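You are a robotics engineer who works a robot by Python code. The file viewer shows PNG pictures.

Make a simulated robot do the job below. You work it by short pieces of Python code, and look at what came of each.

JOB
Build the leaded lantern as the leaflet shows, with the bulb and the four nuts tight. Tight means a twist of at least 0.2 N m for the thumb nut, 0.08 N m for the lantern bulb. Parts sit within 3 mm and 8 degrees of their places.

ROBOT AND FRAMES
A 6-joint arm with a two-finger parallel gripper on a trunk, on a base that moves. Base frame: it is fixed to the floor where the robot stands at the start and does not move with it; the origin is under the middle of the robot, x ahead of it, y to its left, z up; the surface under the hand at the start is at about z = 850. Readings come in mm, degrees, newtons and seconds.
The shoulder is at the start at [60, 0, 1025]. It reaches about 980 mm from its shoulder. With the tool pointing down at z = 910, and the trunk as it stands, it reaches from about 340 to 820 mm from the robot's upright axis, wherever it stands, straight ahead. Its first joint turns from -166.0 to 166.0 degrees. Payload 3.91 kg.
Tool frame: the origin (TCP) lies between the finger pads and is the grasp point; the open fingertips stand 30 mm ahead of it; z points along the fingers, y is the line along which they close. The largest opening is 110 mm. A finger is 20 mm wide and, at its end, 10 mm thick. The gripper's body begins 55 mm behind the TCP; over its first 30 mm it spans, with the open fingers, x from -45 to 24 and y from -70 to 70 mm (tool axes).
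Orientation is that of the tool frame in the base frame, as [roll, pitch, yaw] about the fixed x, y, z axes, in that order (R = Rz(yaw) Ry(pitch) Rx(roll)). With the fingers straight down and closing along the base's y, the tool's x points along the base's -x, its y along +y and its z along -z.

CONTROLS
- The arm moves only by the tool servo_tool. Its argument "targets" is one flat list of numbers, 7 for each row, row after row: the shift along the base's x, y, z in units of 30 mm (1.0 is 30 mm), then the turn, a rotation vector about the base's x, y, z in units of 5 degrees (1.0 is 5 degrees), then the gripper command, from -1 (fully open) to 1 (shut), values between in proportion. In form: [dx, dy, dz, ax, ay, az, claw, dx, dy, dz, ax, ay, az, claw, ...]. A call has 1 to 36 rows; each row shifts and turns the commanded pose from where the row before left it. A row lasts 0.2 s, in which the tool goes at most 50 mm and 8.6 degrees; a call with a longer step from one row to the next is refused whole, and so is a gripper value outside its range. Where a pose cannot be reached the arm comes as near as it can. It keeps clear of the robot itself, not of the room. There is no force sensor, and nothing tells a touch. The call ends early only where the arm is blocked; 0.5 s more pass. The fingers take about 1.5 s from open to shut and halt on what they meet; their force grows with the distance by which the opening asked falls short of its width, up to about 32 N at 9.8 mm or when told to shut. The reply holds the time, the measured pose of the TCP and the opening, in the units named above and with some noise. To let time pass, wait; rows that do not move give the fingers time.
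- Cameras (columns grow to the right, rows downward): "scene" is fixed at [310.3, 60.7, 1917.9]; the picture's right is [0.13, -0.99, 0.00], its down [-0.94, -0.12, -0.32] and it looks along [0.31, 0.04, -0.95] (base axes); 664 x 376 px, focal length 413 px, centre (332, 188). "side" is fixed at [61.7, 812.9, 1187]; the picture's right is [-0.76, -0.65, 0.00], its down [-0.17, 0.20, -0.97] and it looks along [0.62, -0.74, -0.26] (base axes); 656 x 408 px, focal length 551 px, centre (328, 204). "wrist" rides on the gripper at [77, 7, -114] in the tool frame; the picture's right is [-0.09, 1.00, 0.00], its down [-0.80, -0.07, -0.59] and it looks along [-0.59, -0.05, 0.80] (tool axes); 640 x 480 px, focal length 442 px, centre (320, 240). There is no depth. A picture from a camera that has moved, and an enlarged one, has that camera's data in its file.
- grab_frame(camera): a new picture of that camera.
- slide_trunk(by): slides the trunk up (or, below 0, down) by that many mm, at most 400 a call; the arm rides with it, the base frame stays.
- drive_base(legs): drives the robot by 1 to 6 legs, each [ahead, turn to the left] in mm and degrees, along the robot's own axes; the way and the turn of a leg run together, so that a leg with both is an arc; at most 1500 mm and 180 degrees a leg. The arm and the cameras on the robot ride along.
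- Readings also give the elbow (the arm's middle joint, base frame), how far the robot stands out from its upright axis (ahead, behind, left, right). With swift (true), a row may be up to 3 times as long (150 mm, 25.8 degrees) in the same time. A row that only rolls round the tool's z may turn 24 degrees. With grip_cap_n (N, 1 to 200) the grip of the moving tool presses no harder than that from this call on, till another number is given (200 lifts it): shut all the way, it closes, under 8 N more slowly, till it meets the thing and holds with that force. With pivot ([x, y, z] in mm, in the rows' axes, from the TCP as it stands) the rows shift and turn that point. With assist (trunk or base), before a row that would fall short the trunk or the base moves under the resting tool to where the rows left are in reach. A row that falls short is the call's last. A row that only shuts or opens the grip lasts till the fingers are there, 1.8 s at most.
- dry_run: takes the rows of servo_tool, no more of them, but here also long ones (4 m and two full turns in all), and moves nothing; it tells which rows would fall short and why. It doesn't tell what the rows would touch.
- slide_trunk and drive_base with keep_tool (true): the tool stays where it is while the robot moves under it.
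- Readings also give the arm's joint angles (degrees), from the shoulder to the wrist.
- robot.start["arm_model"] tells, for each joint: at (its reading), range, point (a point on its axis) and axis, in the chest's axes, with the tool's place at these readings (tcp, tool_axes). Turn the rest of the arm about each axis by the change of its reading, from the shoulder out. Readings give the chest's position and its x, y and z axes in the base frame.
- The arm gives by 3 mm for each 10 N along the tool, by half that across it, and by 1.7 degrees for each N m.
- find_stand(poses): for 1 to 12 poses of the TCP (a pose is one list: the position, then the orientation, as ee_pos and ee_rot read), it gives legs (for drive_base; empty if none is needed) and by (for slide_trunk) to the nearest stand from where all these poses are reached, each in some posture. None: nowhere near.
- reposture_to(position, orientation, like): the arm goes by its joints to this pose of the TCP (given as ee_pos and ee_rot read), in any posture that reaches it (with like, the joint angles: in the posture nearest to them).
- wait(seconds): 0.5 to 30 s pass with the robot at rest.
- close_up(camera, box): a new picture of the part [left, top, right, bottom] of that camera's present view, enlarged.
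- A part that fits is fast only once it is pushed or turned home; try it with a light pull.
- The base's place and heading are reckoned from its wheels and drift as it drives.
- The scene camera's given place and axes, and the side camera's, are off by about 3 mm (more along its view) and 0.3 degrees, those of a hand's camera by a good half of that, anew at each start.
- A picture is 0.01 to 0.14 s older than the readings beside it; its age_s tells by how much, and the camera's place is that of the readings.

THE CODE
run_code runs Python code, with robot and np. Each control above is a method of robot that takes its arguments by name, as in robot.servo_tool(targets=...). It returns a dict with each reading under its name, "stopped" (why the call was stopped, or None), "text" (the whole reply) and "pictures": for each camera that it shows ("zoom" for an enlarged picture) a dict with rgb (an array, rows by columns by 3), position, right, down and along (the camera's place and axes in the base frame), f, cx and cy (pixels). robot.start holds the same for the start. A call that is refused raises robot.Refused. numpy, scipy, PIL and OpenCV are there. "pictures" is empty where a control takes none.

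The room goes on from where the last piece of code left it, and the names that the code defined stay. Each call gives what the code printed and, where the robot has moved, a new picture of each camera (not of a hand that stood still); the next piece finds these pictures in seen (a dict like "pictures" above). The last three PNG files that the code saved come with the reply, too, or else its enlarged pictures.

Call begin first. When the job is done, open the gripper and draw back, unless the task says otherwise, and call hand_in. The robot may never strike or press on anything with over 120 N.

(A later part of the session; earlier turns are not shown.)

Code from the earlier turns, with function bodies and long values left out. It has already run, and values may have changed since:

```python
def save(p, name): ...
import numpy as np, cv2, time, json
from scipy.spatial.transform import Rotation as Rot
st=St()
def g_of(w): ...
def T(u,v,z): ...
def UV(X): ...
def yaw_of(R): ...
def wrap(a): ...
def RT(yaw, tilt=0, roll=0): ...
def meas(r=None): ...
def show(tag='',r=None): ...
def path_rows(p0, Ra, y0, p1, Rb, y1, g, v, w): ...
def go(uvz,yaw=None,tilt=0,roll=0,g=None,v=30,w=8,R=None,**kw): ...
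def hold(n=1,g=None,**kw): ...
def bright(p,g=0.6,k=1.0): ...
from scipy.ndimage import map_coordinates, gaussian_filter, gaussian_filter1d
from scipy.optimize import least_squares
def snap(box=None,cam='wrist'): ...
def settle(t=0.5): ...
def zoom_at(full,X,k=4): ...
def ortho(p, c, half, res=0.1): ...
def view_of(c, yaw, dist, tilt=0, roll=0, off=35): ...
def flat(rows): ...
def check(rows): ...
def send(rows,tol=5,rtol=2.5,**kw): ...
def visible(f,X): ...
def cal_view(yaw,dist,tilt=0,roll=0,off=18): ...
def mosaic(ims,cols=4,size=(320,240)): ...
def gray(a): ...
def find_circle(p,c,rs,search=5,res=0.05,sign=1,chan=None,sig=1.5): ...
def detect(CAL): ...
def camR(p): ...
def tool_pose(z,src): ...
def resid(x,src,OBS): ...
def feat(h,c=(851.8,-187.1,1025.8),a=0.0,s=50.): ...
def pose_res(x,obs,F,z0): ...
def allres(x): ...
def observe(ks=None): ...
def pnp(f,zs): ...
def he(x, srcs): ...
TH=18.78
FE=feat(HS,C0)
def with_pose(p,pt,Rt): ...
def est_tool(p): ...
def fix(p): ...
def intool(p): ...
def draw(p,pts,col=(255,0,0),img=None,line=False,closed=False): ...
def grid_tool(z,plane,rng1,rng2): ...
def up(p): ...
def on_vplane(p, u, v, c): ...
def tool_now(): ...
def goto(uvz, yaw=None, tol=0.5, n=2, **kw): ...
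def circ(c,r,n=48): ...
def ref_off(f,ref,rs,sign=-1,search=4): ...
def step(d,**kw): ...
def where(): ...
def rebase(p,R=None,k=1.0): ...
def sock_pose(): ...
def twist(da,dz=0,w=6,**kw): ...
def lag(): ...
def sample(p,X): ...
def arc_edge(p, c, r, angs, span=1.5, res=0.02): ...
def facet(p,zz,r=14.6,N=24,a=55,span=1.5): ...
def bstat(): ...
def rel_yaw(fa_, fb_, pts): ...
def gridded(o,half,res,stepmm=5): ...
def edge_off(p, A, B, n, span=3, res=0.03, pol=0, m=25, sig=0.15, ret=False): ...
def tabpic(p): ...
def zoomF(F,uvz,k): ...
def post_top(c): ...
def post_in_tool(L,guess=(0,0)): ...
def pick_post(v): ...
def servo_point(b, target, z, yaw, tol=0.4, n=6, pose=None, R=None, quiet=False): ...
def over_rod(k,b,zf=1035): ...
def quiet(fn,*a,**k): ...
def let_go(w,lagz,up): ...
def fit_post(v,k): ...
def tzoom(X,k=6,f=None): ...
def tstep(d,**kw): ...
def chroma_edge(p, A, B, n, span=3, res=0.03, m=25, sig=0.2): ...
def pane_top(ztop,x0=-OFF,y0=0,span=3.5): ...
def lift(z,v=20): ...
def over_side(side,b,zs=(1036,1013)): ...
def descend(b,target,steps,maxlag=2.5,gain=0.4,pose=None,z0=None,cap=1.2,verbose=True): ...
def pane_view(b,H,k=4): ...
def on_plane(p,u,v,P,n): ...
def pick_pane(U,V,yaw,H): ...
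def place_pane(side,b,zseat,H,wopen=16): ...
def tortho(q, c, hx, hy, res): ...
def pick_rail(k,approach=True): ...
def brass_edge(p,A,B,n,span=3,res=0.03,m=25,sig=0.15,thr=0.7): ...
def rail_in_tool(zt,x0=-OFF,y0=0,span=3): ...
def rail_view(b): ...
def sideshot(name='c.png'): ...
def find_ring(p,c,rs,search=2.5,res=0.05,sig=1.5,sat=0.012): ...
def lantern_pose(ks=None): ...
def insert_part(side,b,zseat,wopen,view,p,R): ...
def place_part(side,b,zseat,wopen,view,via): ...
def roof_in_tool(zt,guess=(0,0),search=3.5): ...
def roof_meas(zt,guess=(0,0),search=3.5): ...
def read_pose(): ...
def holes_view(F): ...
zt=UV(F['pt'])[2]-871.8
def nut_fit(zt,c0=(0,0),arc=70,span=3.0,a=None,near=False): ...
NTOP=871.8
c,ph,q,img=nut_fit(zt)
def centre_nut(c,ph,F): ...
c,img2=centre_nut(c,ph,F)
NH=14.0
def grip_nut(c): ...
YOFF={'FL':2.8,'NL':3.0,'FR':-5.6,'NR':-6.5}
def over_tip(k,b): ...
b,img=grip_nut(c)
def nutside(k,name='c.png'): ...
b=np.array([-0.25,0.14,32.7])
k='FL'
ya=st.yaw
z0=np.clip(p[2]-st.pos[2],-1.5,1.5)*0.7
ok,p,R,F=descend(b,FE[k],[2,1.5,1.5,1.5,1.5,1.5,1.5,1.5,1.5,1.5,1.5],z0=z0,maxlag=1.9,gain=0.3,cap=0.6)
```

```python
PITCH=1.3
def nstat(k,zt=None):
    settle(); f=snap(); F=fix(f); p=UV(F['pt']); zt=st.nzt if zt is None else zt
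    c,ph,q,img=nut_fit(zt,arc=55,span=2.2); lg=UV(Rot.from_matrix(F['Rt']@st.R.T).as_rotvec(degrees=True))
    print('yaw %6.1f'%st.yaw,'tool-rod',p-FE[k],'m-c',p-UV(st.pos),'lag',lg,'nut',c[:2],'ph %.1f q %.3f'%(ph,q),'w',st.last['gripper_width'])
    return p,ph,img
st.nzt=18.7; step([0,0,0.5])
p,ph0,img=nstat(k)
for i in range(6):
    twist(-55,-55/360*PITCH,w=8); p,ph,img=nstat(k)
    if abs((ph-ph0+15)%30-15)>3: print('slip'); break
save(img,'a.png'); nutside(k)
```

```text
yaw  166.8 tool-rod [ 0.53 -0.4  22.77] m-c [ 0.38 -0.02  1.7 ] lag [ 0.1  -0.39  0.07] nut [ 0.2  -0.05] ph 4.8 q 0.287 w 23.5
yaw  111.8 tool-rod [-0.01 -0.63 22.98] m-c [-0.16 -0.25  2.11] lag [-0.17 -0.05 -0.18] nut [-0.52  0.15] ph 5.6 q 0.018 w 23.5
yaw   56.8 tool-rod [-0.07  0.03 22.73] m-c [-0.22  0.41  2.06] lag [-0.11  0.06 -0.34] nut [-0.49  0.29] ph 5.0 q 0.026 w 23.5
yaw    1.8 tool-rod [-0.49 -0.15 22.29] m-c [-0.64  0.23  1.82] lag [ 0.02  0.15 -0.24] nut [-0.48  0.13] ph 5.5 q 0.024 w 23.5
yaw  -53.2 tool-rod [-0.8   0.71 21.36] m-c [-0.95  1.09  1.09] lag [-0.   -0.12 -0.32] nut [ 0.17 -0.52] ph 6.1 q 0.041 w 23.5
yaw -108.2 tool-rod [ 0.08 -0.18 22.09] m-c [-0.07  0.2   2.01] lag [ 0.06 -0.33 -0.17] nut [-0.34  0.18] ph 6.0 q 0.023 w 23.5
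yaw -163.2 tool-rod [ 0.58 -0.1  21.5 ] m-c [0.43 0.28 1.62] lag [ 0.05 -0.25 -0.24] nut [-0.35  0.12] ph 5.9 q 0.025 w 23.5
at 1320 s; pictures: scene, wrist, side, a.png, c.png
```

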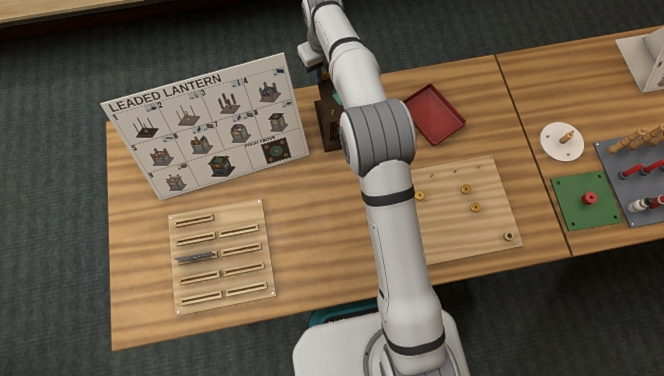

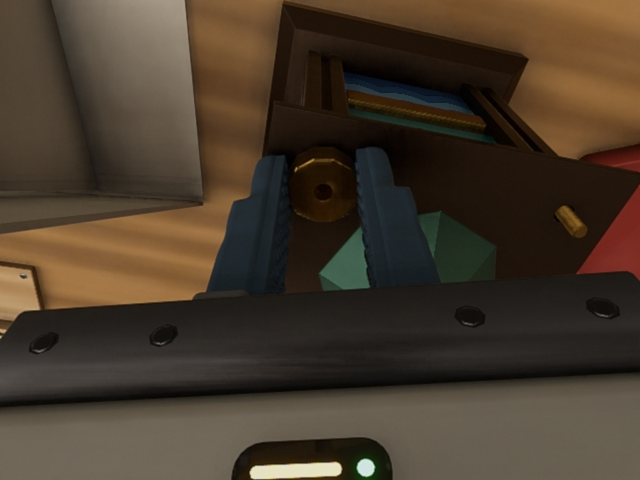

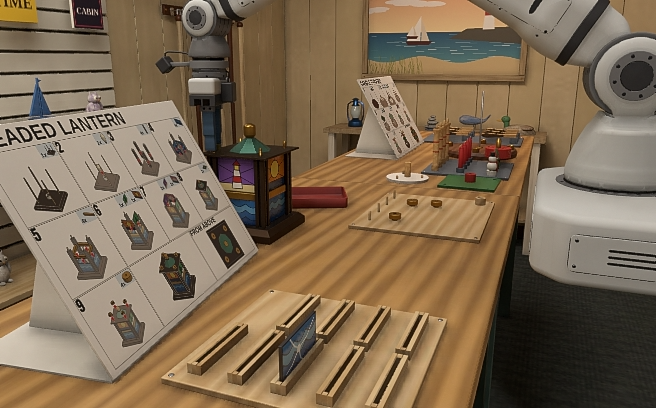

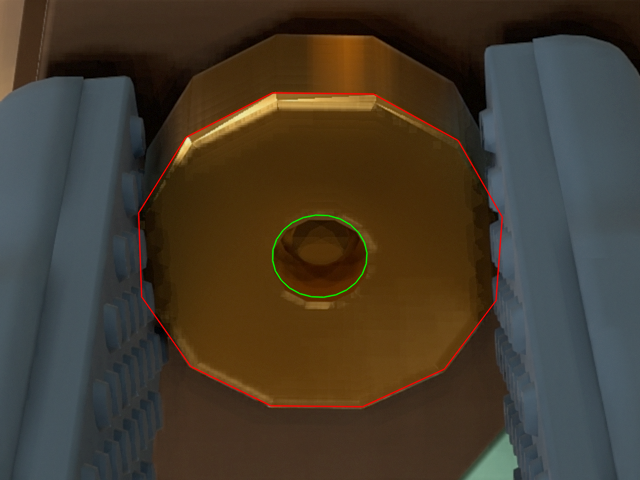

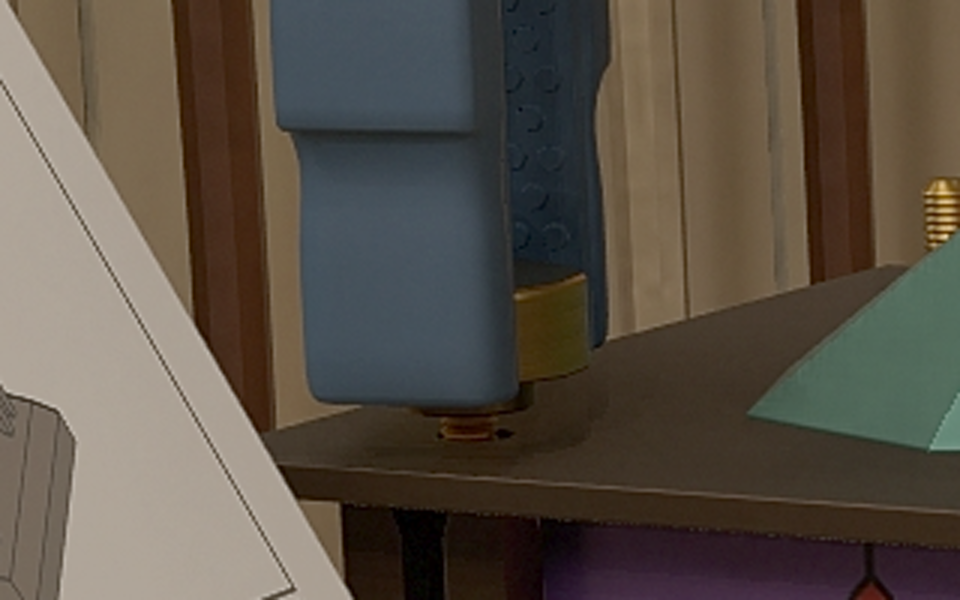

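```python
def rod_pose(k):
    p,R,F=quiet(lantern_pose); return p,R,F
def regrip(k,ntop,back,force=15):
    settle(); p=UV(fix(snap())['pt']); d=p-UV(st.pos); step([0,0,np.clip(d[2],-2,2)*0.7])
    hold(1,g=g_of(34)); hold(2); twist(back,0,w=15)
    p,R,F=rod_pose(k); rebase(p,k=0.7)
    for i in range(4):
        p,R,F=rod_pose(k); e=np.array([*FE[k][:2],ntop+19.3])-p
        if np.abs(e[:2]).max()<0.6 and abs(e[2])<1.0: break
        step(e*0.8)
    hold(1,g=1.0,grip_cap_n=force); hold(4); settle(); st.nzt=(p[2]+UV(fix(snap())['pt'])[2])/2-ntop
def stroke(k,steps,press=True):
    p,ph0,img=nstat(k); tot=0
    for da in steps:
        twist(-da,-da/360*PITCH,w=8 if da>30 else 4); tot+=da; p,ph,img=nstat(k)
        if abs((ph-ph0+15)%30-15)>4: print('slip'); return True,tot,img
    return False,tot,img
step([0,0,4.2]); p,ph,img=nstat(k); step([0,0,-3.2]); p,ph,img=nstat(k)
PITCH=1.2; ntop=1016.4+14-1.1
regrip(k,ntop,330); sl,tot,img=stroke(k,[110,110,110]); ntop-=tot/360*PITCH; nutside(k,'b.png')
if not sl:
    regrip(k,ntop,330); sl,tot,img=stroke(k,[55]*6); ntop-=tot/360*PITCH
save(img,'a.png'); nutside(k); print(ntop)
```

```text
yaw -163.2 tool-rod [-0.38 -0.22 22.1 ] m-c [-0.53  0.16 -1.97] lag [-0.01 -0.08 -0.11] nut [-0.32  0.15] ph 6.2 q 0.029 w 23.5
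yaw -163.2 tool-rod [-0.44 -0.24 22.1 ] m-c [-0.59  0.14  1.23] lag [-0.06 -0.18 -0.08] nut [-0.34  0.11] ph 6.0 q 0.025 w 23.5
yaw  166.8 tool-rod [ 0.12  0.51 22.89] m-c [-0.14  0.67  0.9 ] lag [ 0.2   0.27 -0.45] nut [-0.34 -0.09] ph 4.9 q 0.084 w 24.7
yaw   56.8 tool-rod [-0.5   0.31 22.29] m-c [-0.76  0.47  0.67] lag [ 0.07  0.02 -0.11] nut [0.17 0.31] ph -7.6 q 0.029 w 23.5
slip
1028.9333333333336
at 1337 s; pictures: scene, wrist, side, b.png, a.png, c.png
```

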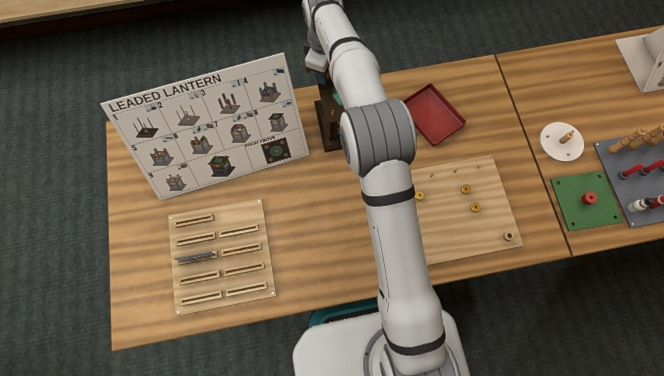

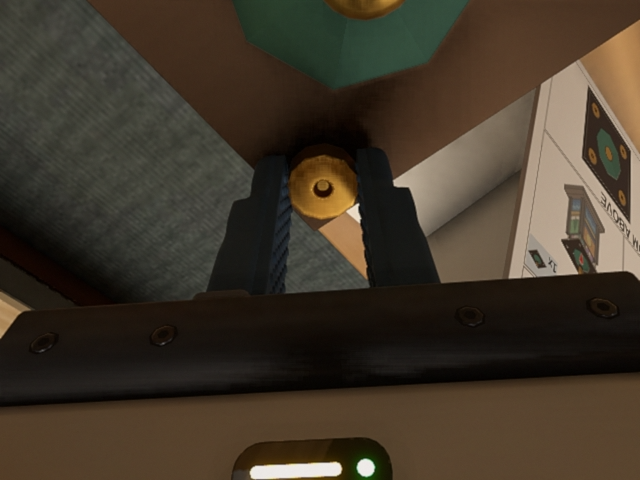

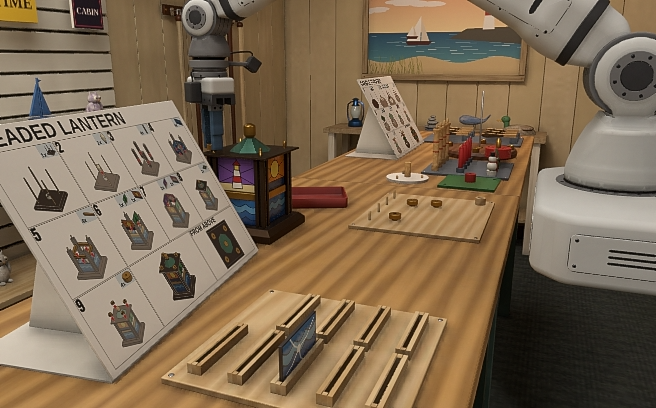

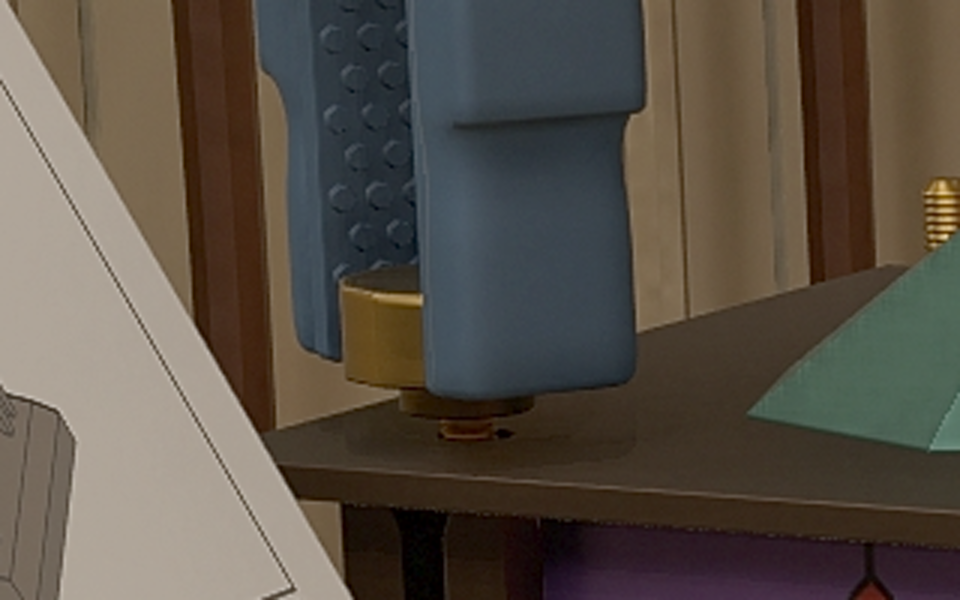

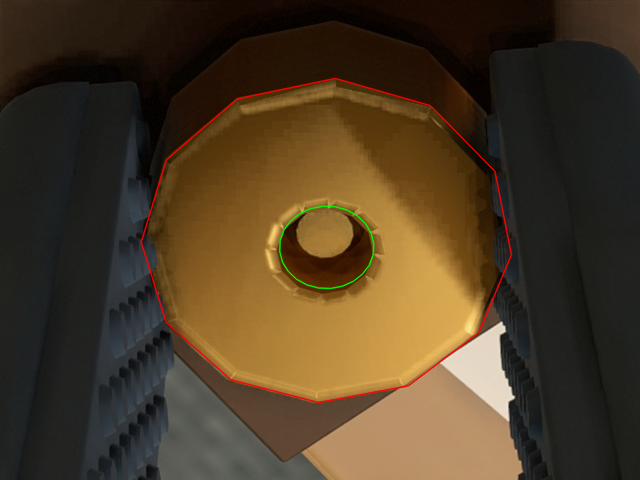

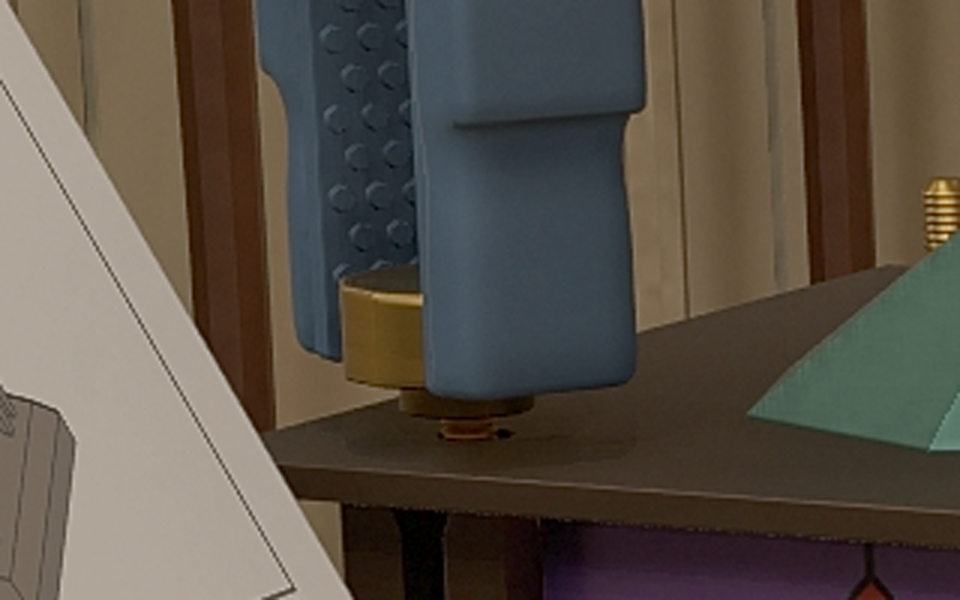

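```python
def stroke(k,steps):
    p,php,img=nstat(k); tot=0; n=0
    for da in steps:
        twist(-da,-da/360*PITCH,w=8 if da>30 else 4); tot+=da; p,ph,img=nstat(k)
        d=(ph-php+15)%30-15; php=ph
        n=n+1 if abs(d)>3.5 else 0
        if n>=2: print('slip'); return True,tot,img
    return False,tot,img
sl,tot,img=stroke(k,[55]*4); ntop-=tot/360*PITCH
if not sl:
    regrip(k,ntop,330); sl,tot,img=stroke(k,[55]*6); ntop-=tot/360*PITCH
save(img,'a.png'); nutside(k); print(ntop)
```

```text
yaw   56.8 tool-rod [-0.51  0.31 22.34] m-c [-0.77  0.47  0.72] lag [ 0.07  0.02 -0.1 ] nut [0.17 0.3 ] ph -7.7 q 0.028 w 23.5
yaw    1.8 tool-rod [ 0.03  0.03 22.84] m-c [-0.23  0.19  1.39] lag [-0.07 -0.14 -0.25] nut [0.21 0.14] ph -8.1 q 0.034 w 23.5
yaw  -53.2 tool-rod [-1.26  0.36 22.63] m-c [-1.52  0.52  1.37] lag [-0.04  0.06 -0.34] nut [ 0.67 -0.68] ph -7.1 q 0.057 w 23.5
yaw -108.2 tool-rod [-0.54  0.18 22.21] m-c [-0.8   0.34  1.13] lag [ 0.03  0.25 -0.52] nut [0.35 0.17] ph -7.8 q 0.025 w 23.5
yaw -163.2 tool-rod [-0.71  0.15 21.8 ] m-c [-0.97  0.31  0.9 ] lag [ 0.08  0.19 -0.56] nut [0.84 0.73] ph -7.7 q 0.035 w 23.5
yaw  166.8 tool-rod [ 0.54  0.42 21.69] m-c [0.48 0.37 0.73] lag [-0.13  0.09 -0.31] nut [-0.01 -0.15] ph -7.9 q 0.127 w 25.1
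yaw  111.8 tool-rod [-0.3  -0.03 21.69] m-c [-0.36 -0.09  0.92] lag [ 0.21  0.32 -0.56] nut [0.1  0.15] ph -7.8 q 0.022 w 24.8
yaw   56.8 tool-rod [-0.05  0.07 22.34] m-c [-0.11  0.02  1.75] lag [ 0.08 -0.1  -0.27] nut [0.12 0.31] ph -8.7 q 0.037 w 24.8
yaw    1.8 tool-rod [-0.43 -0.1  21.76] m-c [-0.49 -0.16  1.35] lag [-0.1   0.19 -0.43] nut [0.16 0.1 ] ph -9.4 q 0.056 w 24.8
yaw  -53.2 tool-rod [ 0.83 -0.28 20.72] m-c [ 0.77 -0.34  0.5 ] lag [ 0.13 -0.11 -0.48] nut [ 1.31 -0.36] ph -10.6 q 0.054 w 24.7
yaw -108.2 tool-rod [ 0.12  1.17 21.35] m-c [0.06 1.12 1.31] lag [-0.09  0.16 -0.52] nut [-0.31  0.17] ph 14.6 q 0.024 w 24.0
yaw -163.2 tool-rod [ 0.24  1.18 21.9 ] m-c [0.18 1.13 2.05] lag [ 0.1   0.09 -0.51] nut [-0.78  0.14] ph 7.8 q 0.025 w 23.4
slip
1027.1000000000004
at 1372 s; pictures: scene, wrist, side, a.png, c.png
```

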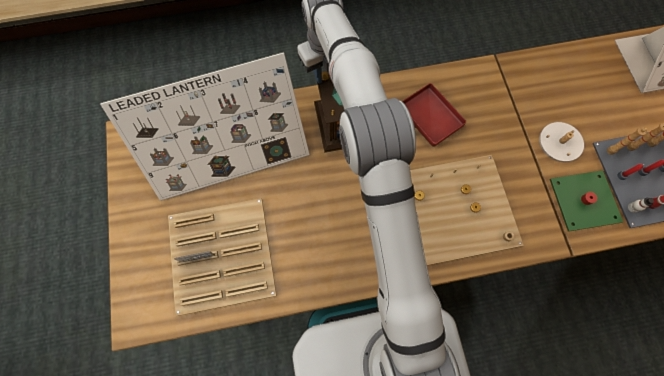

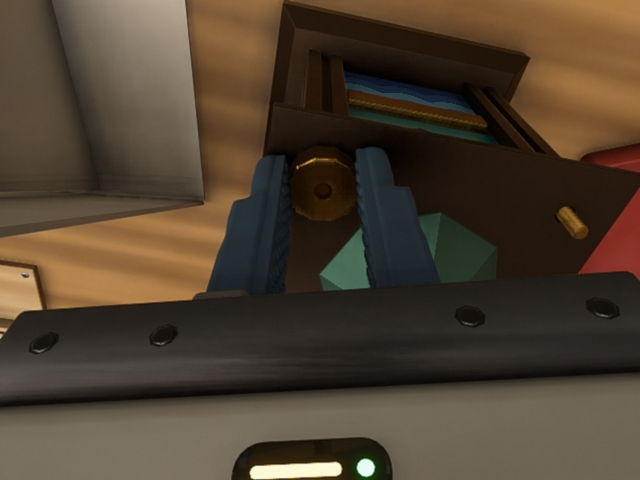

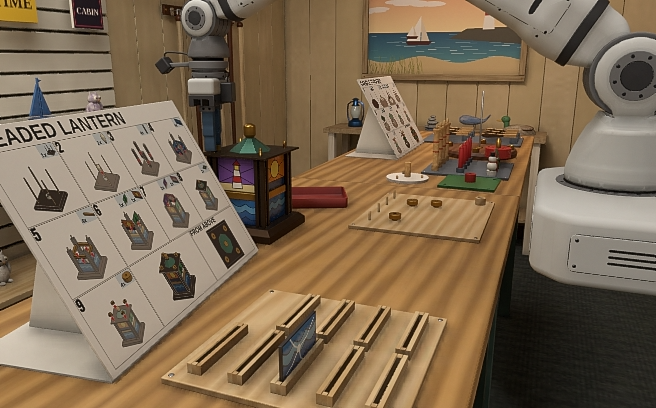

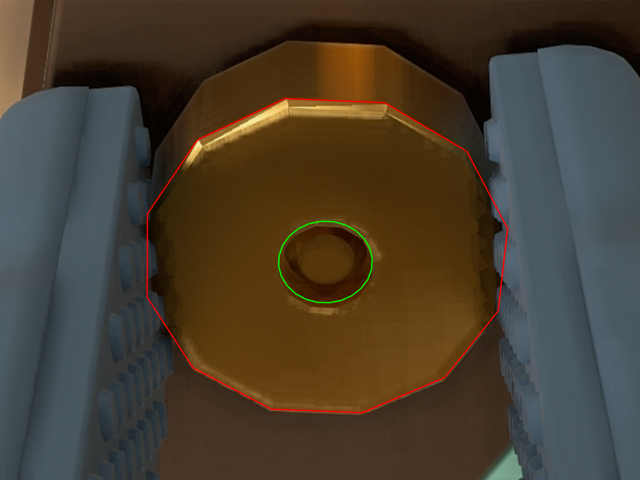

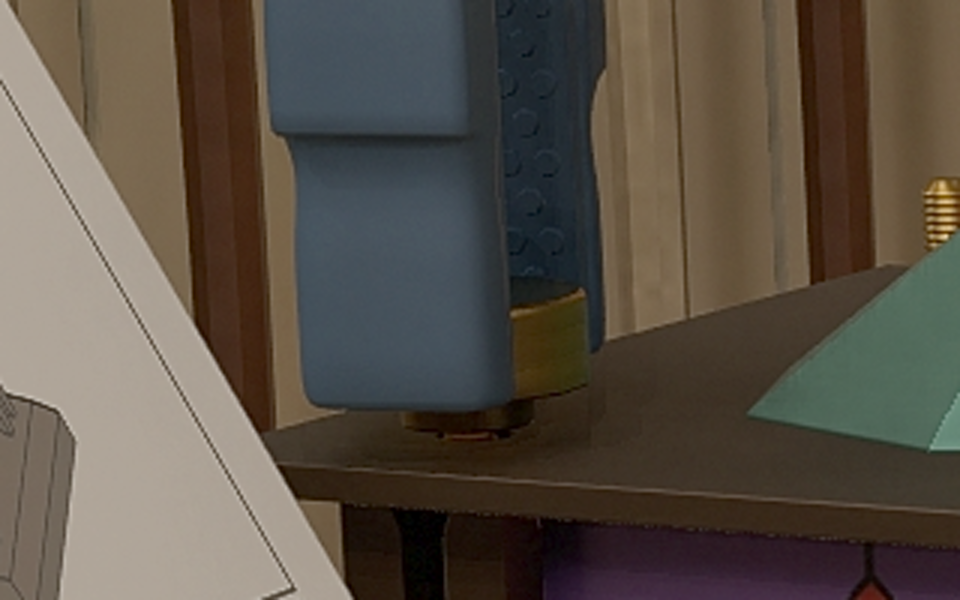

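```python
PITCH=1.08
def nstat(k,zt=None):
    settle(); f=snap(); F=fix(f); p=UV(F['pt']); zt=st.nzt if zt is None else zt
    c,ph,q,img=nut_fit(zt,arc=55,span=2.2); lg=UV(Rot.from_matrix(F['Rt']@st.R.T).as_rotvec(degrees=True)); st.lag=lg[2]
    print('yaw %6.1f'%st.yaw,'tool-rod',p-FE[k],'m-c',p-UV(st.pos),'lag',lg,'nut',c[:2],'ph %.1f q %.3f'%(ph,q),'w',st.last['gripper_width'])
    return p,ph,img
def stroke(k,steps):
    p,php,img=nstat(k); tot=0; n=0
    for da in steps:
        twist(-da,-da/360*PITCH,w=8 if da>60 else 5); tot+=da; p,ph,img=nstat(k)
        d=(ph-php+15)%30-15; php=ph; full=(-da+15)%30-15
        if abs((d-full+15)%30-15)<2.5 and abs(full)>4: n+=1
        else: n=0
        if n>=2 or (n>=1 and st.lag>0.15): print('slip'); return True,tot,img
    return False,tot,img
ntop=1027.4
regrip(k,ntop,330); sl,tot,img=stroke(k,[80,50,50,50,50,50]); ntop-=tot/360*PITCH; nutside(k,'b.png')
if not sl:
    regrip(k,ntop,330); sl,tot,img=stroke(k,[50]*6); ntop-=tot/360*PITCH
save(img,'a.png'); nutside(k); print(ntop)
```

```text
yaw  166.8 tool-rod [-0.81  0.84 20.7 ] m-c [-0.78  0.9   0.42] lag [-0.05  0.31 -0.44] nut [ 1.12 -0.43] ph 7.3 q 0.095 w 25.0
yaw   86.8 tool-rod [ 0.2   0.54 20.07] m-c [0.24 0.6  0.02] lag [-0.03  0.13 -0.58] nut [0.41 0.18] ph 6.3 q 0.042 w 25.0
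yaw   36.8 tool-rod [-0.42  0.14 20.  ] m-c [-0.39  0.2   0.1 ] lag [-0.19 -0.19 -0.22] nut [-0.51  0.2 ] ph -7.7 q 0.031 w 23.4
yaw  -13.2 tool-rod [-0.95  0.78 20.25] m-c [-0.92  0.84  0.51] lag [-0.26  0.1  -0.55] nut [-0.47  0.19] ph -8.1 q 0.042 w 23.4
yaw  -63.2 tool-rod [-0.05  0.61 20.44] m-c [-0.02  0.67  0.84] lag [ 0.13  0.12 -0.28] nut [-0.35  0.19] ph -7.8 q 0.033 w 23.4
yaw -113.2 tool-rod [-0.57  0.66 20.12] m-c [-0.53  0.71  0.68] lag [ 0.11  0.2  -0.63] nut [-0.29  0.18] ph -7.7 q 0.033 w 23.4
yaw -163.2 tool-rod [ 0.83 -0.21 20.51] m-c [ 0.87 -0.15  1.21] lag [ 0.01  0.11 -0.35] nut [-0.3   0.15] ph -8.1 q 0.029 w 23.4
yaw  166.8 tool-rod [ 0.05  0.06 20.55] m-c [0.04 0.21 1.24] lag [ 0.04  0.32 -0.47] nut [-0.58 -0.14] ph -8.2 q 0.144 w 25.1
yaw  116.8 tool-rod [ 0.24 -0.55 19.9 ] m-c [ 0.23 -0.39  0.73] lag [ 0.08  0.05 -0.25] nut [-0.71  0.02] ph -10.0 q 0.048 w 25.1
yaw   66.8 tool-rod [-0.02 -0.87 20.12] m-c [-0.03 -0.72  1.1 ] lag [-0.12  0.19 -0.5 ] nut [-0.78  0.33] ph -10.4 q 0.024 w 25.0
yaw   16.8 tool-rod [-0.64 -0.37 21.08] m-c [-0.65 -0.21  2.22] lag [ 0.31  0.04 -0.38] nut [-0.1   0.14] ph 7.0 q 0.032 w 23.4
yaw  -33.2 tool-rod [-0.58 -0.32 20.53] m-c [-0.59 -0.17  1.82] lag [ 0.21 -0.   -0.13] nut [-0.07  2.22] ph -3.1 q 0.098 w 23.4
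yaw  -83.2 tool-rod [-0.62 -0.44 20.95] m-c [-0.63 -0.28  2.39] lag [-0.15 -0.07 -0.36] nut [0.72 0.18] ph 2.9 q 0.020 w 23.9
yaw -133.2 tool-rod [-0.51 -0.41 20.74] m-c [-0.52 -0.26  2.33] lag [-0.18 -0.09 -0.27] nut [0.86 0.2 ] ph -10.9 q 0.035 w 23.5
1025.51
at 1432 s; pictures: scene, wrist, side, b.png, a.png, c.png
```

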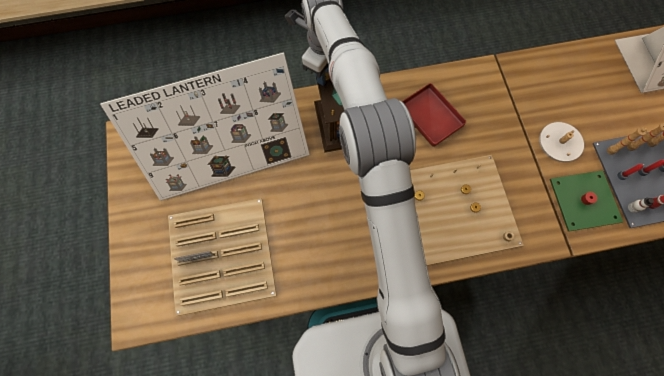

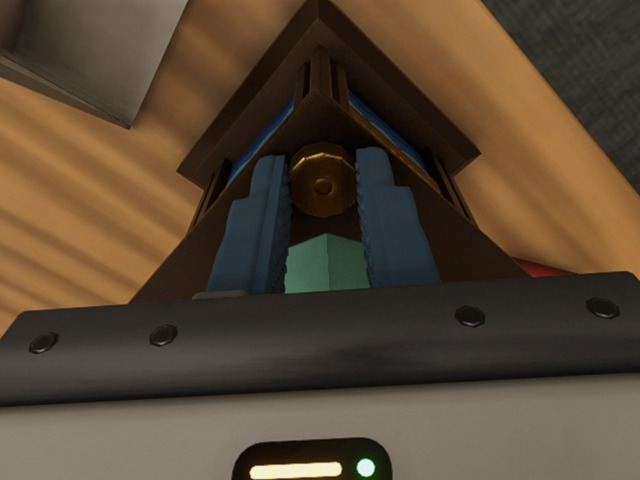

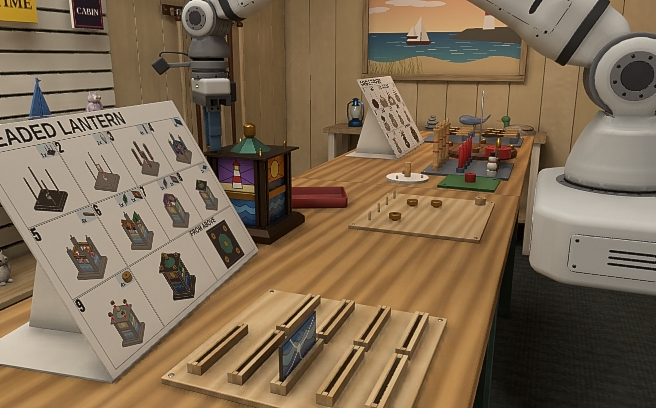

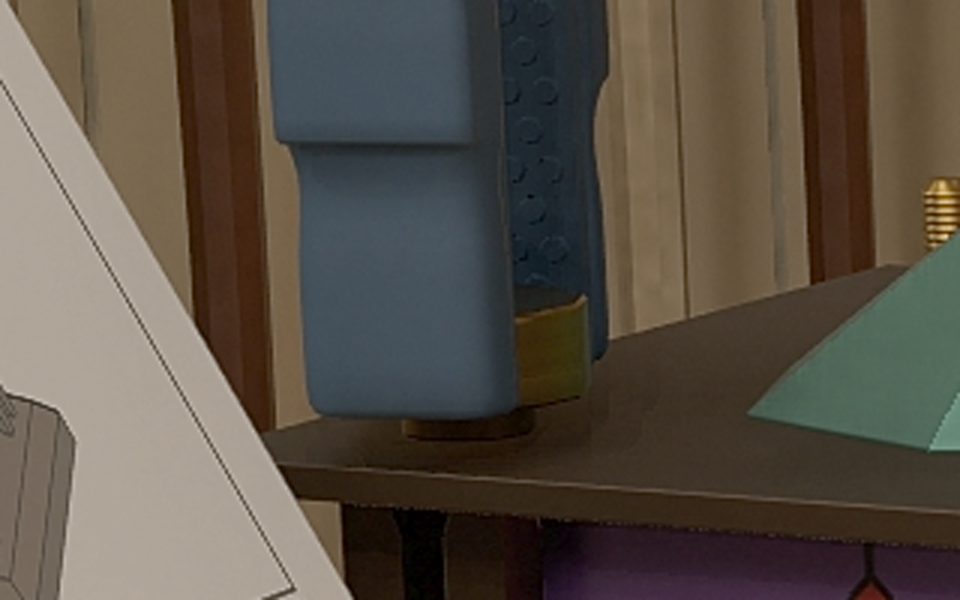

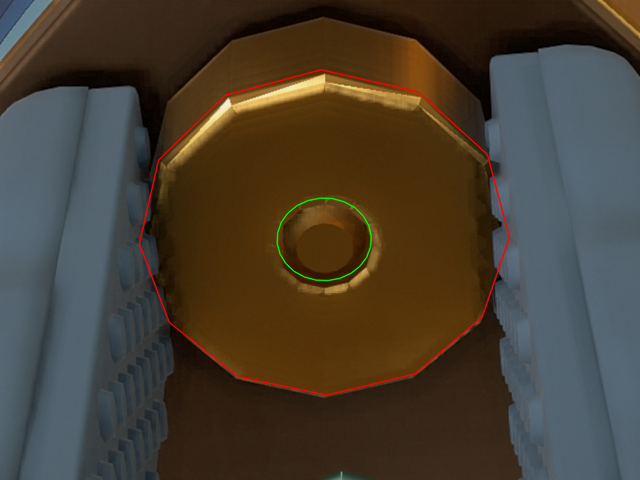

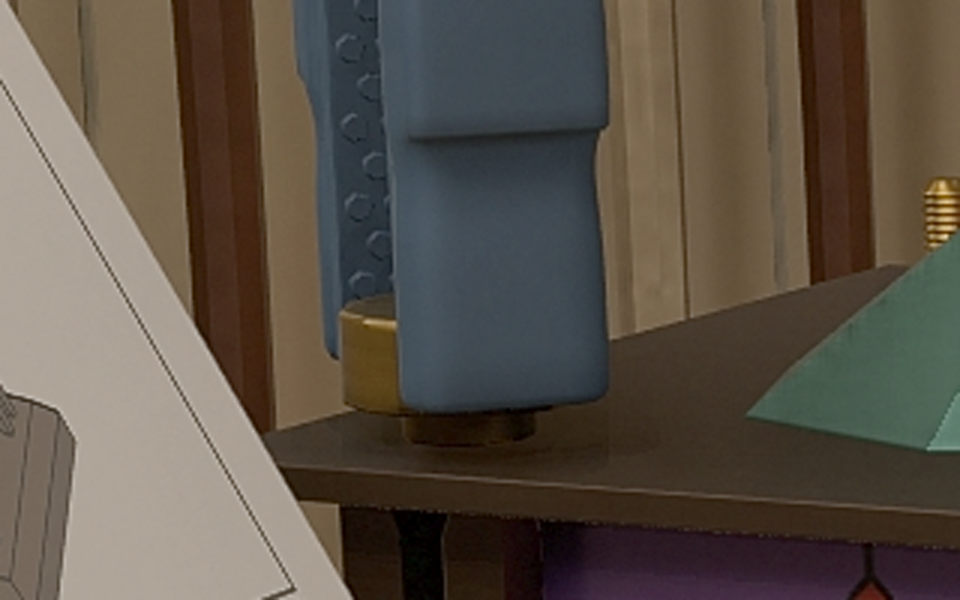

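```python
import inspect
regrip(k,1026.0,180,force=25)
p,ph,img=nstat(k); save(img,'a.png'); nutside(k,'c.png'); print(st.nzt)
```

```text
yaw   46.8 tool-rod [ 0.44 -0.04 20.42] m-c [ 0.45 -0.02  1.56] lag [ 0.11 -0.05 -0.2 ] nut [0.23 0.26] ph -10.9 q 0.017 w 23.2
20.363612798843633
at 1443 s; pictures: scene, wrist, side, a.png, c.png
```

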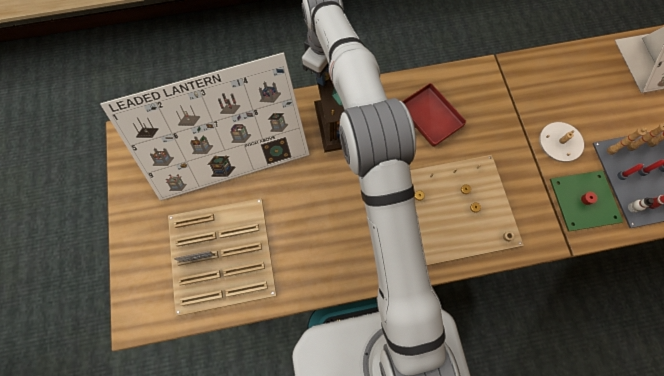

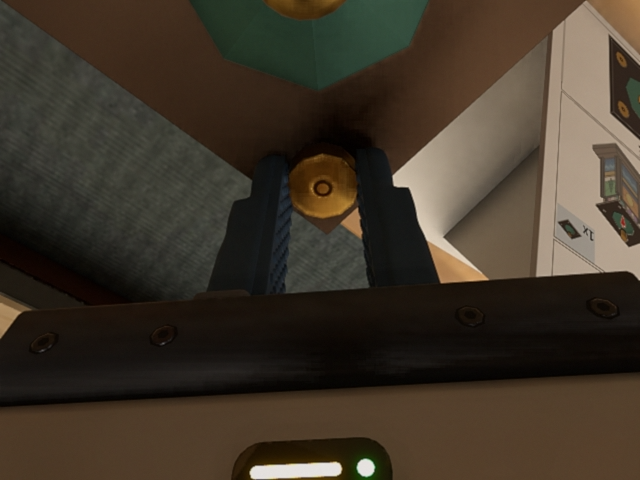

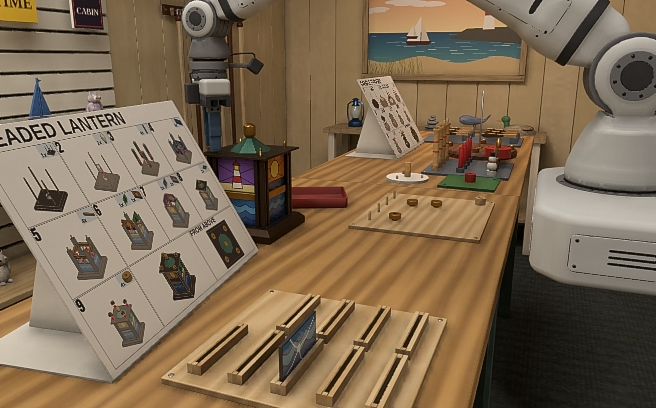

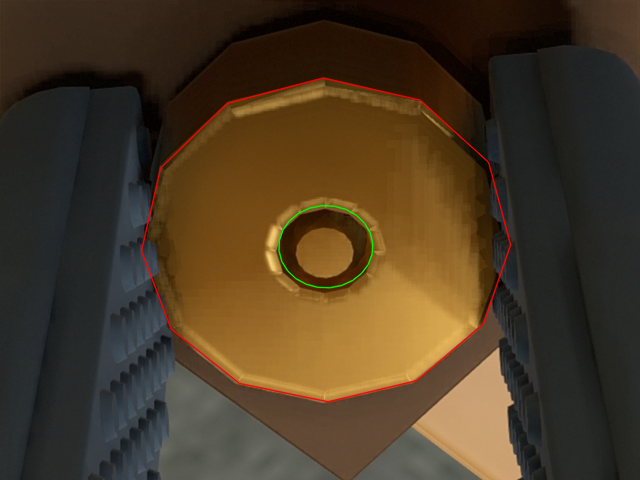

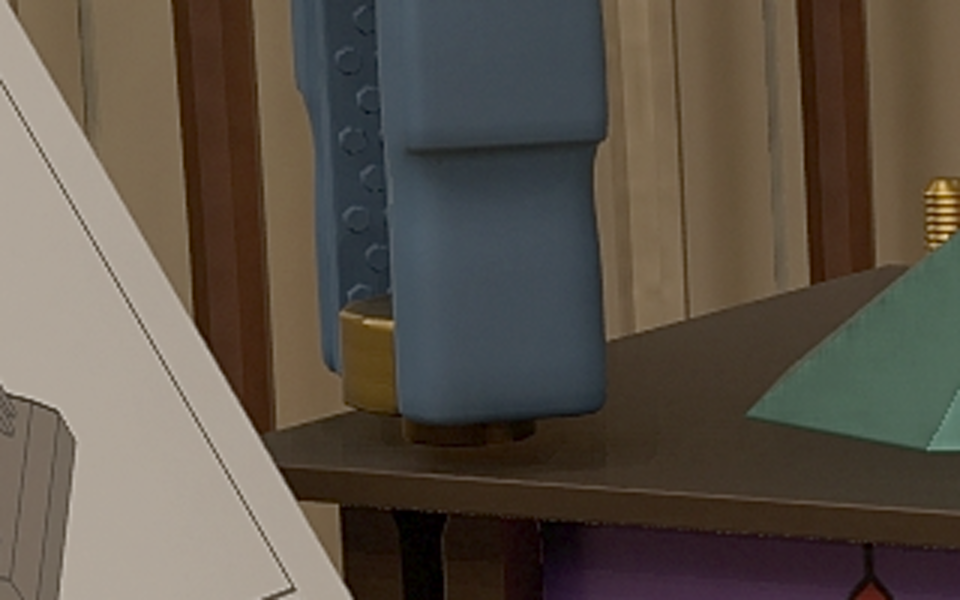

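```python
ims=[]
for i in range(7):
    twist(-6,0,w=3); p,ph,img=nstat(k); ims.append(img)
save(mosaic(ims[:6]) if True else img,'a.png')
```

```text
yaw   40.8 tool-rod [ 0.75 -0.36 19.53] m-c [ 0.75 -0.35  0.67] lag [ 0.03 -0.1  -0.28] nut [0.27 0.23] ph -10.9 q 0.019 w 23.2
yaw   34.8 tool-rod [ 0.23  0.33 19.89] m-c [0.23 0.35 1.03] lag [ 0.11 -0.09 -0.3 ] nut [0.27 0.22] ph -11.3 q 0.027 w 23.2
yaw   28.8 tool-rod [ 0.51 -0.02 19.87] m-c [ 0.51 -0.    1.01] lag [ 0.05 -0.11 -0.03] nut [0.3  0.19] ph -10.7 q 0.020 w 23.2
yaw   22.8 tool-rod [ 0.38 -0.28 20.11] m-c [ 0.38 -0.26  1.25] lag [ 0.03 -0.07 -0.21] nut [0.27 0.13] ph -11.0 q 0.038 w 23.2
yaw   16.8 tool-rod [ 0.37 -0.05 19.45] m-c [ 0.37 -0.04  0.59] lag [ 0.08 -0.05 -0.31] nut [0.26 0.12] ph -11.4 q 0.047 w 23.2
yaw   10.8 tool-rod [ 0.01 -0.77 20.03] m-c [ 0.01 -0.75  1.17] lag [-0.03  0.05 -0.31] nut [0.24 0.11] ph -11.5 q 0.047 w 23.2
yaw    4.8 tool-rod [-0.65 -0.29 19.66] m-c [-0.64 -0.27  0.8 ] lag [-0.07  0.02 -0.2 ] nut [0.25 0.14] ph -11.3 q 0.055 w 23.2
at 1452 s; pictures: scene, wrist, side, a.png
```

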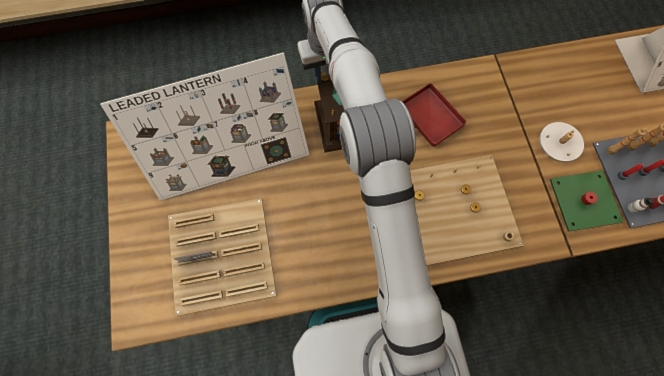

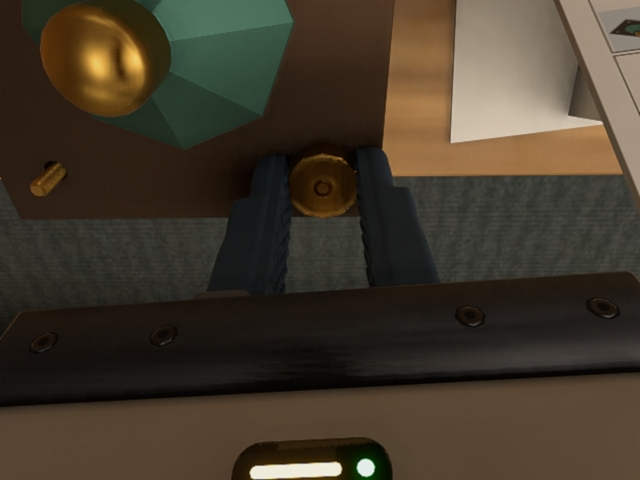

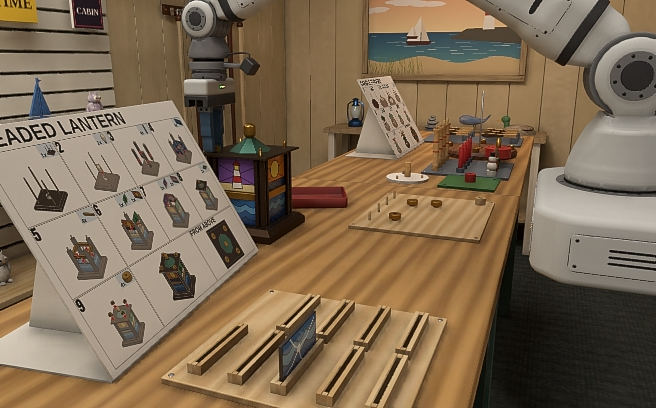

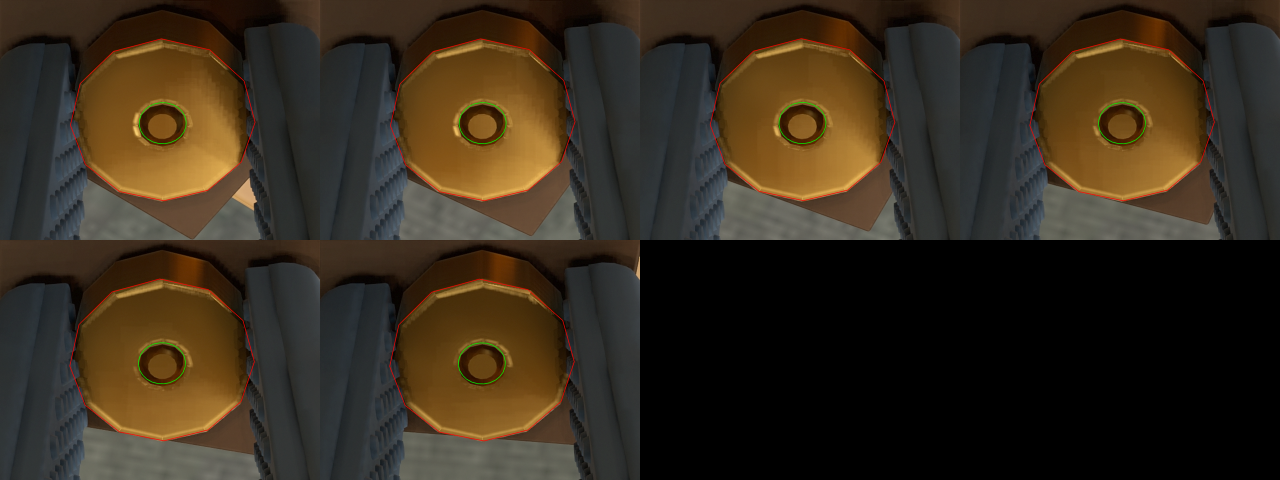

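```python
ims=[]; ph0=ph
for i in range(12):
    twist(-10,-10/360,w=4); p,ph,img=nstat(k); ims.append(img)
    d=(ph-ph0+15)%30-15; ph0=ph
    if abs(d)>4 or st.lag>0.3: break
save(mosaic(ims[-8:]),'a.png'); nutside(k,'c.png')
```

```text
yaw   -5.2 tool-rod [ 0.23 -0.44 19.99] m-c [ 0.23 -0.42  1.16] lag [ 0.06 -0.01 -0.17] nut [0.26 0.19] ph -10.8 q 0.048 w 23.2
yaw  -15.2 tool-rod [ 0.49 -0.48 20.01] m-c [ 0.5  -0.46  1.21] lag [ 0.19  0.1  -0.07] nut [0.26 0.17] ph -11.5 q 0.053 w 23.2
yaw  -25.2 tool-rod [ 0.23 -1.03 20.54] m-c [ 0.23 -1.01  1.76] lag [0.15 0.01 0.02] nut [-0.09  0.92] ph 4.7 q 0.232 w 23.2
at 1456 s; pictures: scene, wrist, side, a.png, c.png
```

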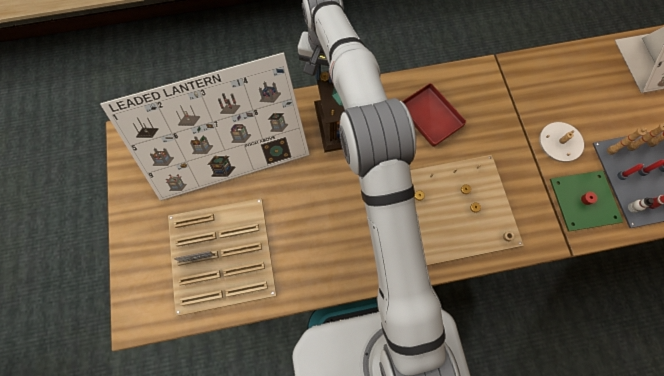

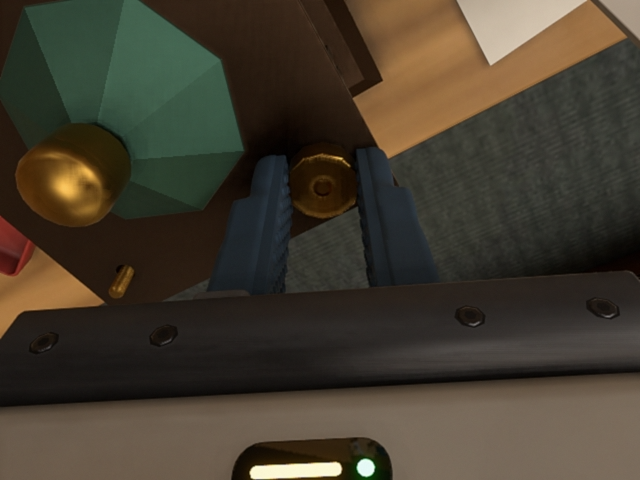

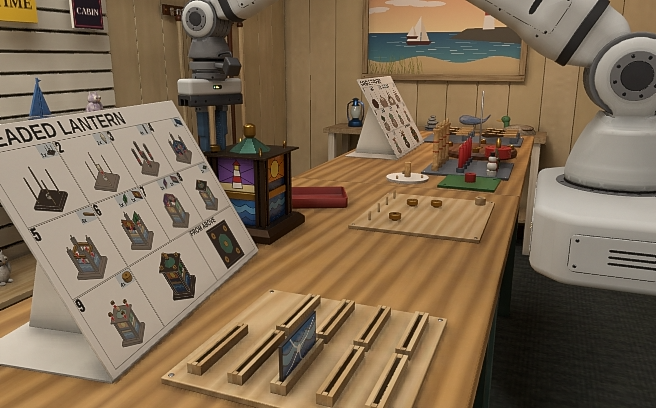

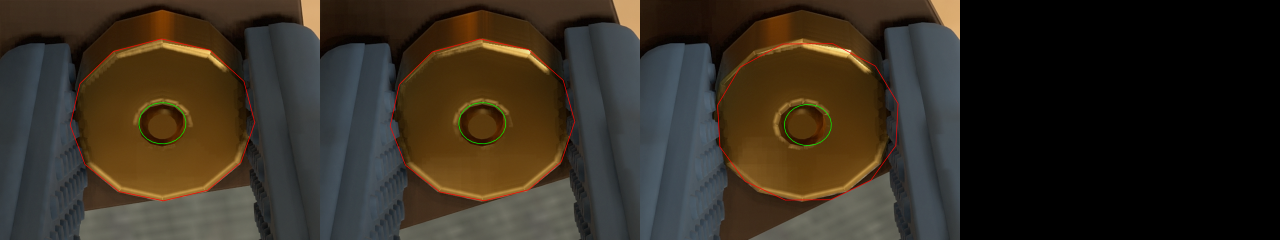

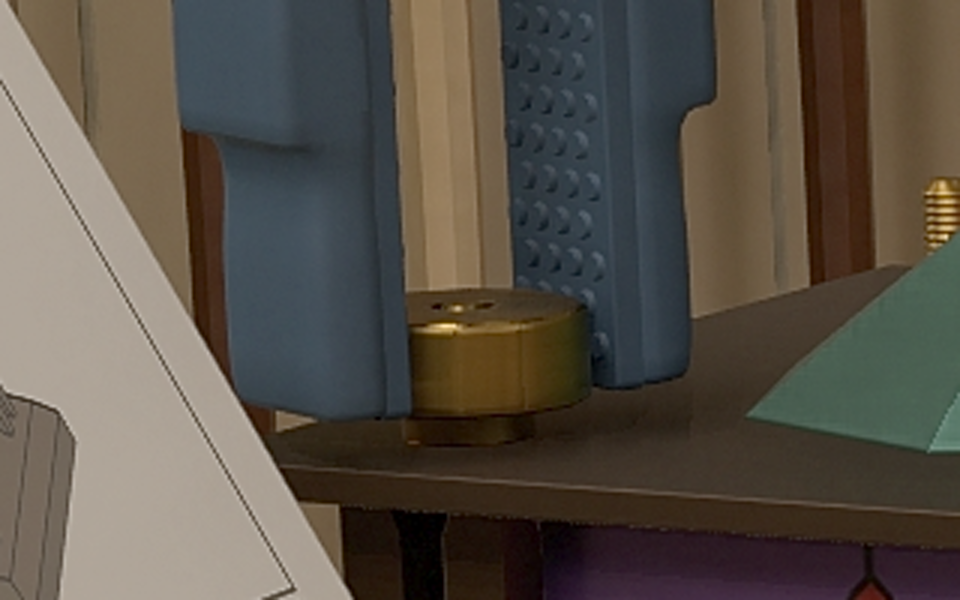

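```python
from scipy.ndimage import gaussian_filter, map_coordinates
def nut_phase(zt,c0=(0.25,0.17),a=None,rng=0.45,arc=50):
    a=a or tzoom([0,0,zt+2],5)
    g=np.arange(-16,16.001,0.08); XX,YY=np.meshgrid(g,g,indexing='ij')
    I=np.log(sample(a,np.stack([XX,YY,np.full_like(XX,zt+0.4)],-1))+8)
    gx=np.stack([gaussian_filter(I[...,j],1.5,order=(1,0)) for j in range(3)],-1); gy=np.stack([gaussian_filter(I[...,j],1.5,order=(0,1)) for j in range(3)],-1)
    th=np.r_[np.arange(-arc,arc+.1,1.),np.arange(180-arc,180+arc+.1,1.)]
    phs=np.arange(-15,15,0.5); best=[]
    offs=[(dx,dy,dr) for dx in np.arange(-rng,rng+.01,0.15) for dy in np.arange(-rng,rng+.01,0.15) for dr in (-0.1,0,0.1)]
    O=np.array(offs)
    for ph in phs:
        nrm=np.radians(np.round((th-ph)/30)*30+ph); r=1/np.cos(np.radians(th)-nrm)
        x=c0[0]+O[:,:1]+(12.5+O[:,2:])*r*np.cos(np.radians(th)); y=c0[1]+O[:,1:2]+(12.5+O[:,2:])*r*np.sin(np.radians(th))
        ix=np.rint((x+16)/0.08).astype(int); iy=np.rint((y+16)/0.08).astype(int)
        gn=gx[ix,iy]*np.cos(nrm)[None,:,None]+gy[ix,iy]*np.sin(nrm)[None,:,None]
        sc=np.sqrt(np.minimum(np.linalg.norm(gn,axis=-1),0.25)).mean(1); j=sc.argmax(); best.append((sc[j],j))
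    S_=np.array([b_[0] for b_ in best]); i=S_.argmax(); ph=phs[i]; o=O[best[i][1]]; c=np.array([c0[0]+o[0],c0[1]+o[1]])
    t=np.radians(ph+15+30*np.arange(13)); rr=12.5/np.cos(np.radians(15))
    img=draw(a,np.c_[c[0]+rr*np.cos(t),c[1]+rr*np.sin(t),np.full(13,zt+0.4)],img=bright(a,.8),line=True)
    return c,float(ph),float(S_.max()/S_.min()),img
st.nc=(0.25,0.17)
def nstat(k,zt=None):
    settle(); f=snap(); F=fix(f); p=UV(F['pt']); zt=st.nzt if zt is None else zt
    a=tzoom([0,0,zt+2],5)
    c,ph,q,img=nut_fit(zt,c0=st.nc,arc=55,span=2.2,a=a)
    if q<0.06: st.nc=tuple(c[:2])
    c2,ph2,q2,img=nut_phase(zt,st.nc,a=a)
    lg=UV(Rot.from_matrix(F['Rt']@st.R.T).as_rotvec(degrees=True)); st.lag=lg[2]
    print('yaw %6.1f'%st.yaw,'tool-rod',p-FE[k],'m-c',p-UV(st.pos),'lag',lg,'nut',c[:2],'ph %.1f q %.3f'%(ph,q),'| ph2 %.1f q2 %.2f'%(ph2,q2),'w',st.last['gripper_width'])
    return p,(ph if q<0.035 else ph2),img
p,ph,img=nstat(k); ims=[img]; ph0=ph
for i in range(7):
    twist(-10,-10/360,w=4); p,ph,img=nstat(k); ims.append(img)
    d=(ph-ph0+15)%30-15; ph0=ph
    if abs(d)>4 or st.lag>0.45: break
save(mosaic(ims[-8:]),'a.png'); nutside(k,'c.png')
```

```text
yaw  -25.2 tool-rod [ 0.21 -1.02 20.53] m-c [ 0.21 -1.    1.75] lag [ 0.2  -0.01 -0.08] nut [-0.09  0.95] ph 4.6 q 0.234 | ph2 -10.0 q2 1.25 w 23.2
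yaw  -35.2 tool-rod [-0.11 -0.54 19.63] m-c [-0.1  -0.53  0.88] lag [ 0.18  0.07 -0.08] nut [ 1.06 -0.39] ph -10.8 q 0.060 | ph2 -9.5 q2 1.25 w 23.2
yaw  -45.2 tool-rod [-0.06 -0.53 19.75] m-c [-0.06 -0.51  1.03] lag [ 0.    0.09 -0.04] nut [ 1.08 -0.39] ph -11.3 q 0.046 | ph2 -10.0 q2 1.12 w 23.3
yaw  -55.2 tool-rod [ 0.25 -1.14 20.05] m-c [ 0.26 -1.13  1.36] lag [0.02 0.1  0.12] nut [ 1.74 -0.46] ph 10.7 q 0.063 | ph2 11.5 q2 1.27 w 24.6
at 1461 s; pictures: scene, wrist, side, a.png, c.png
```

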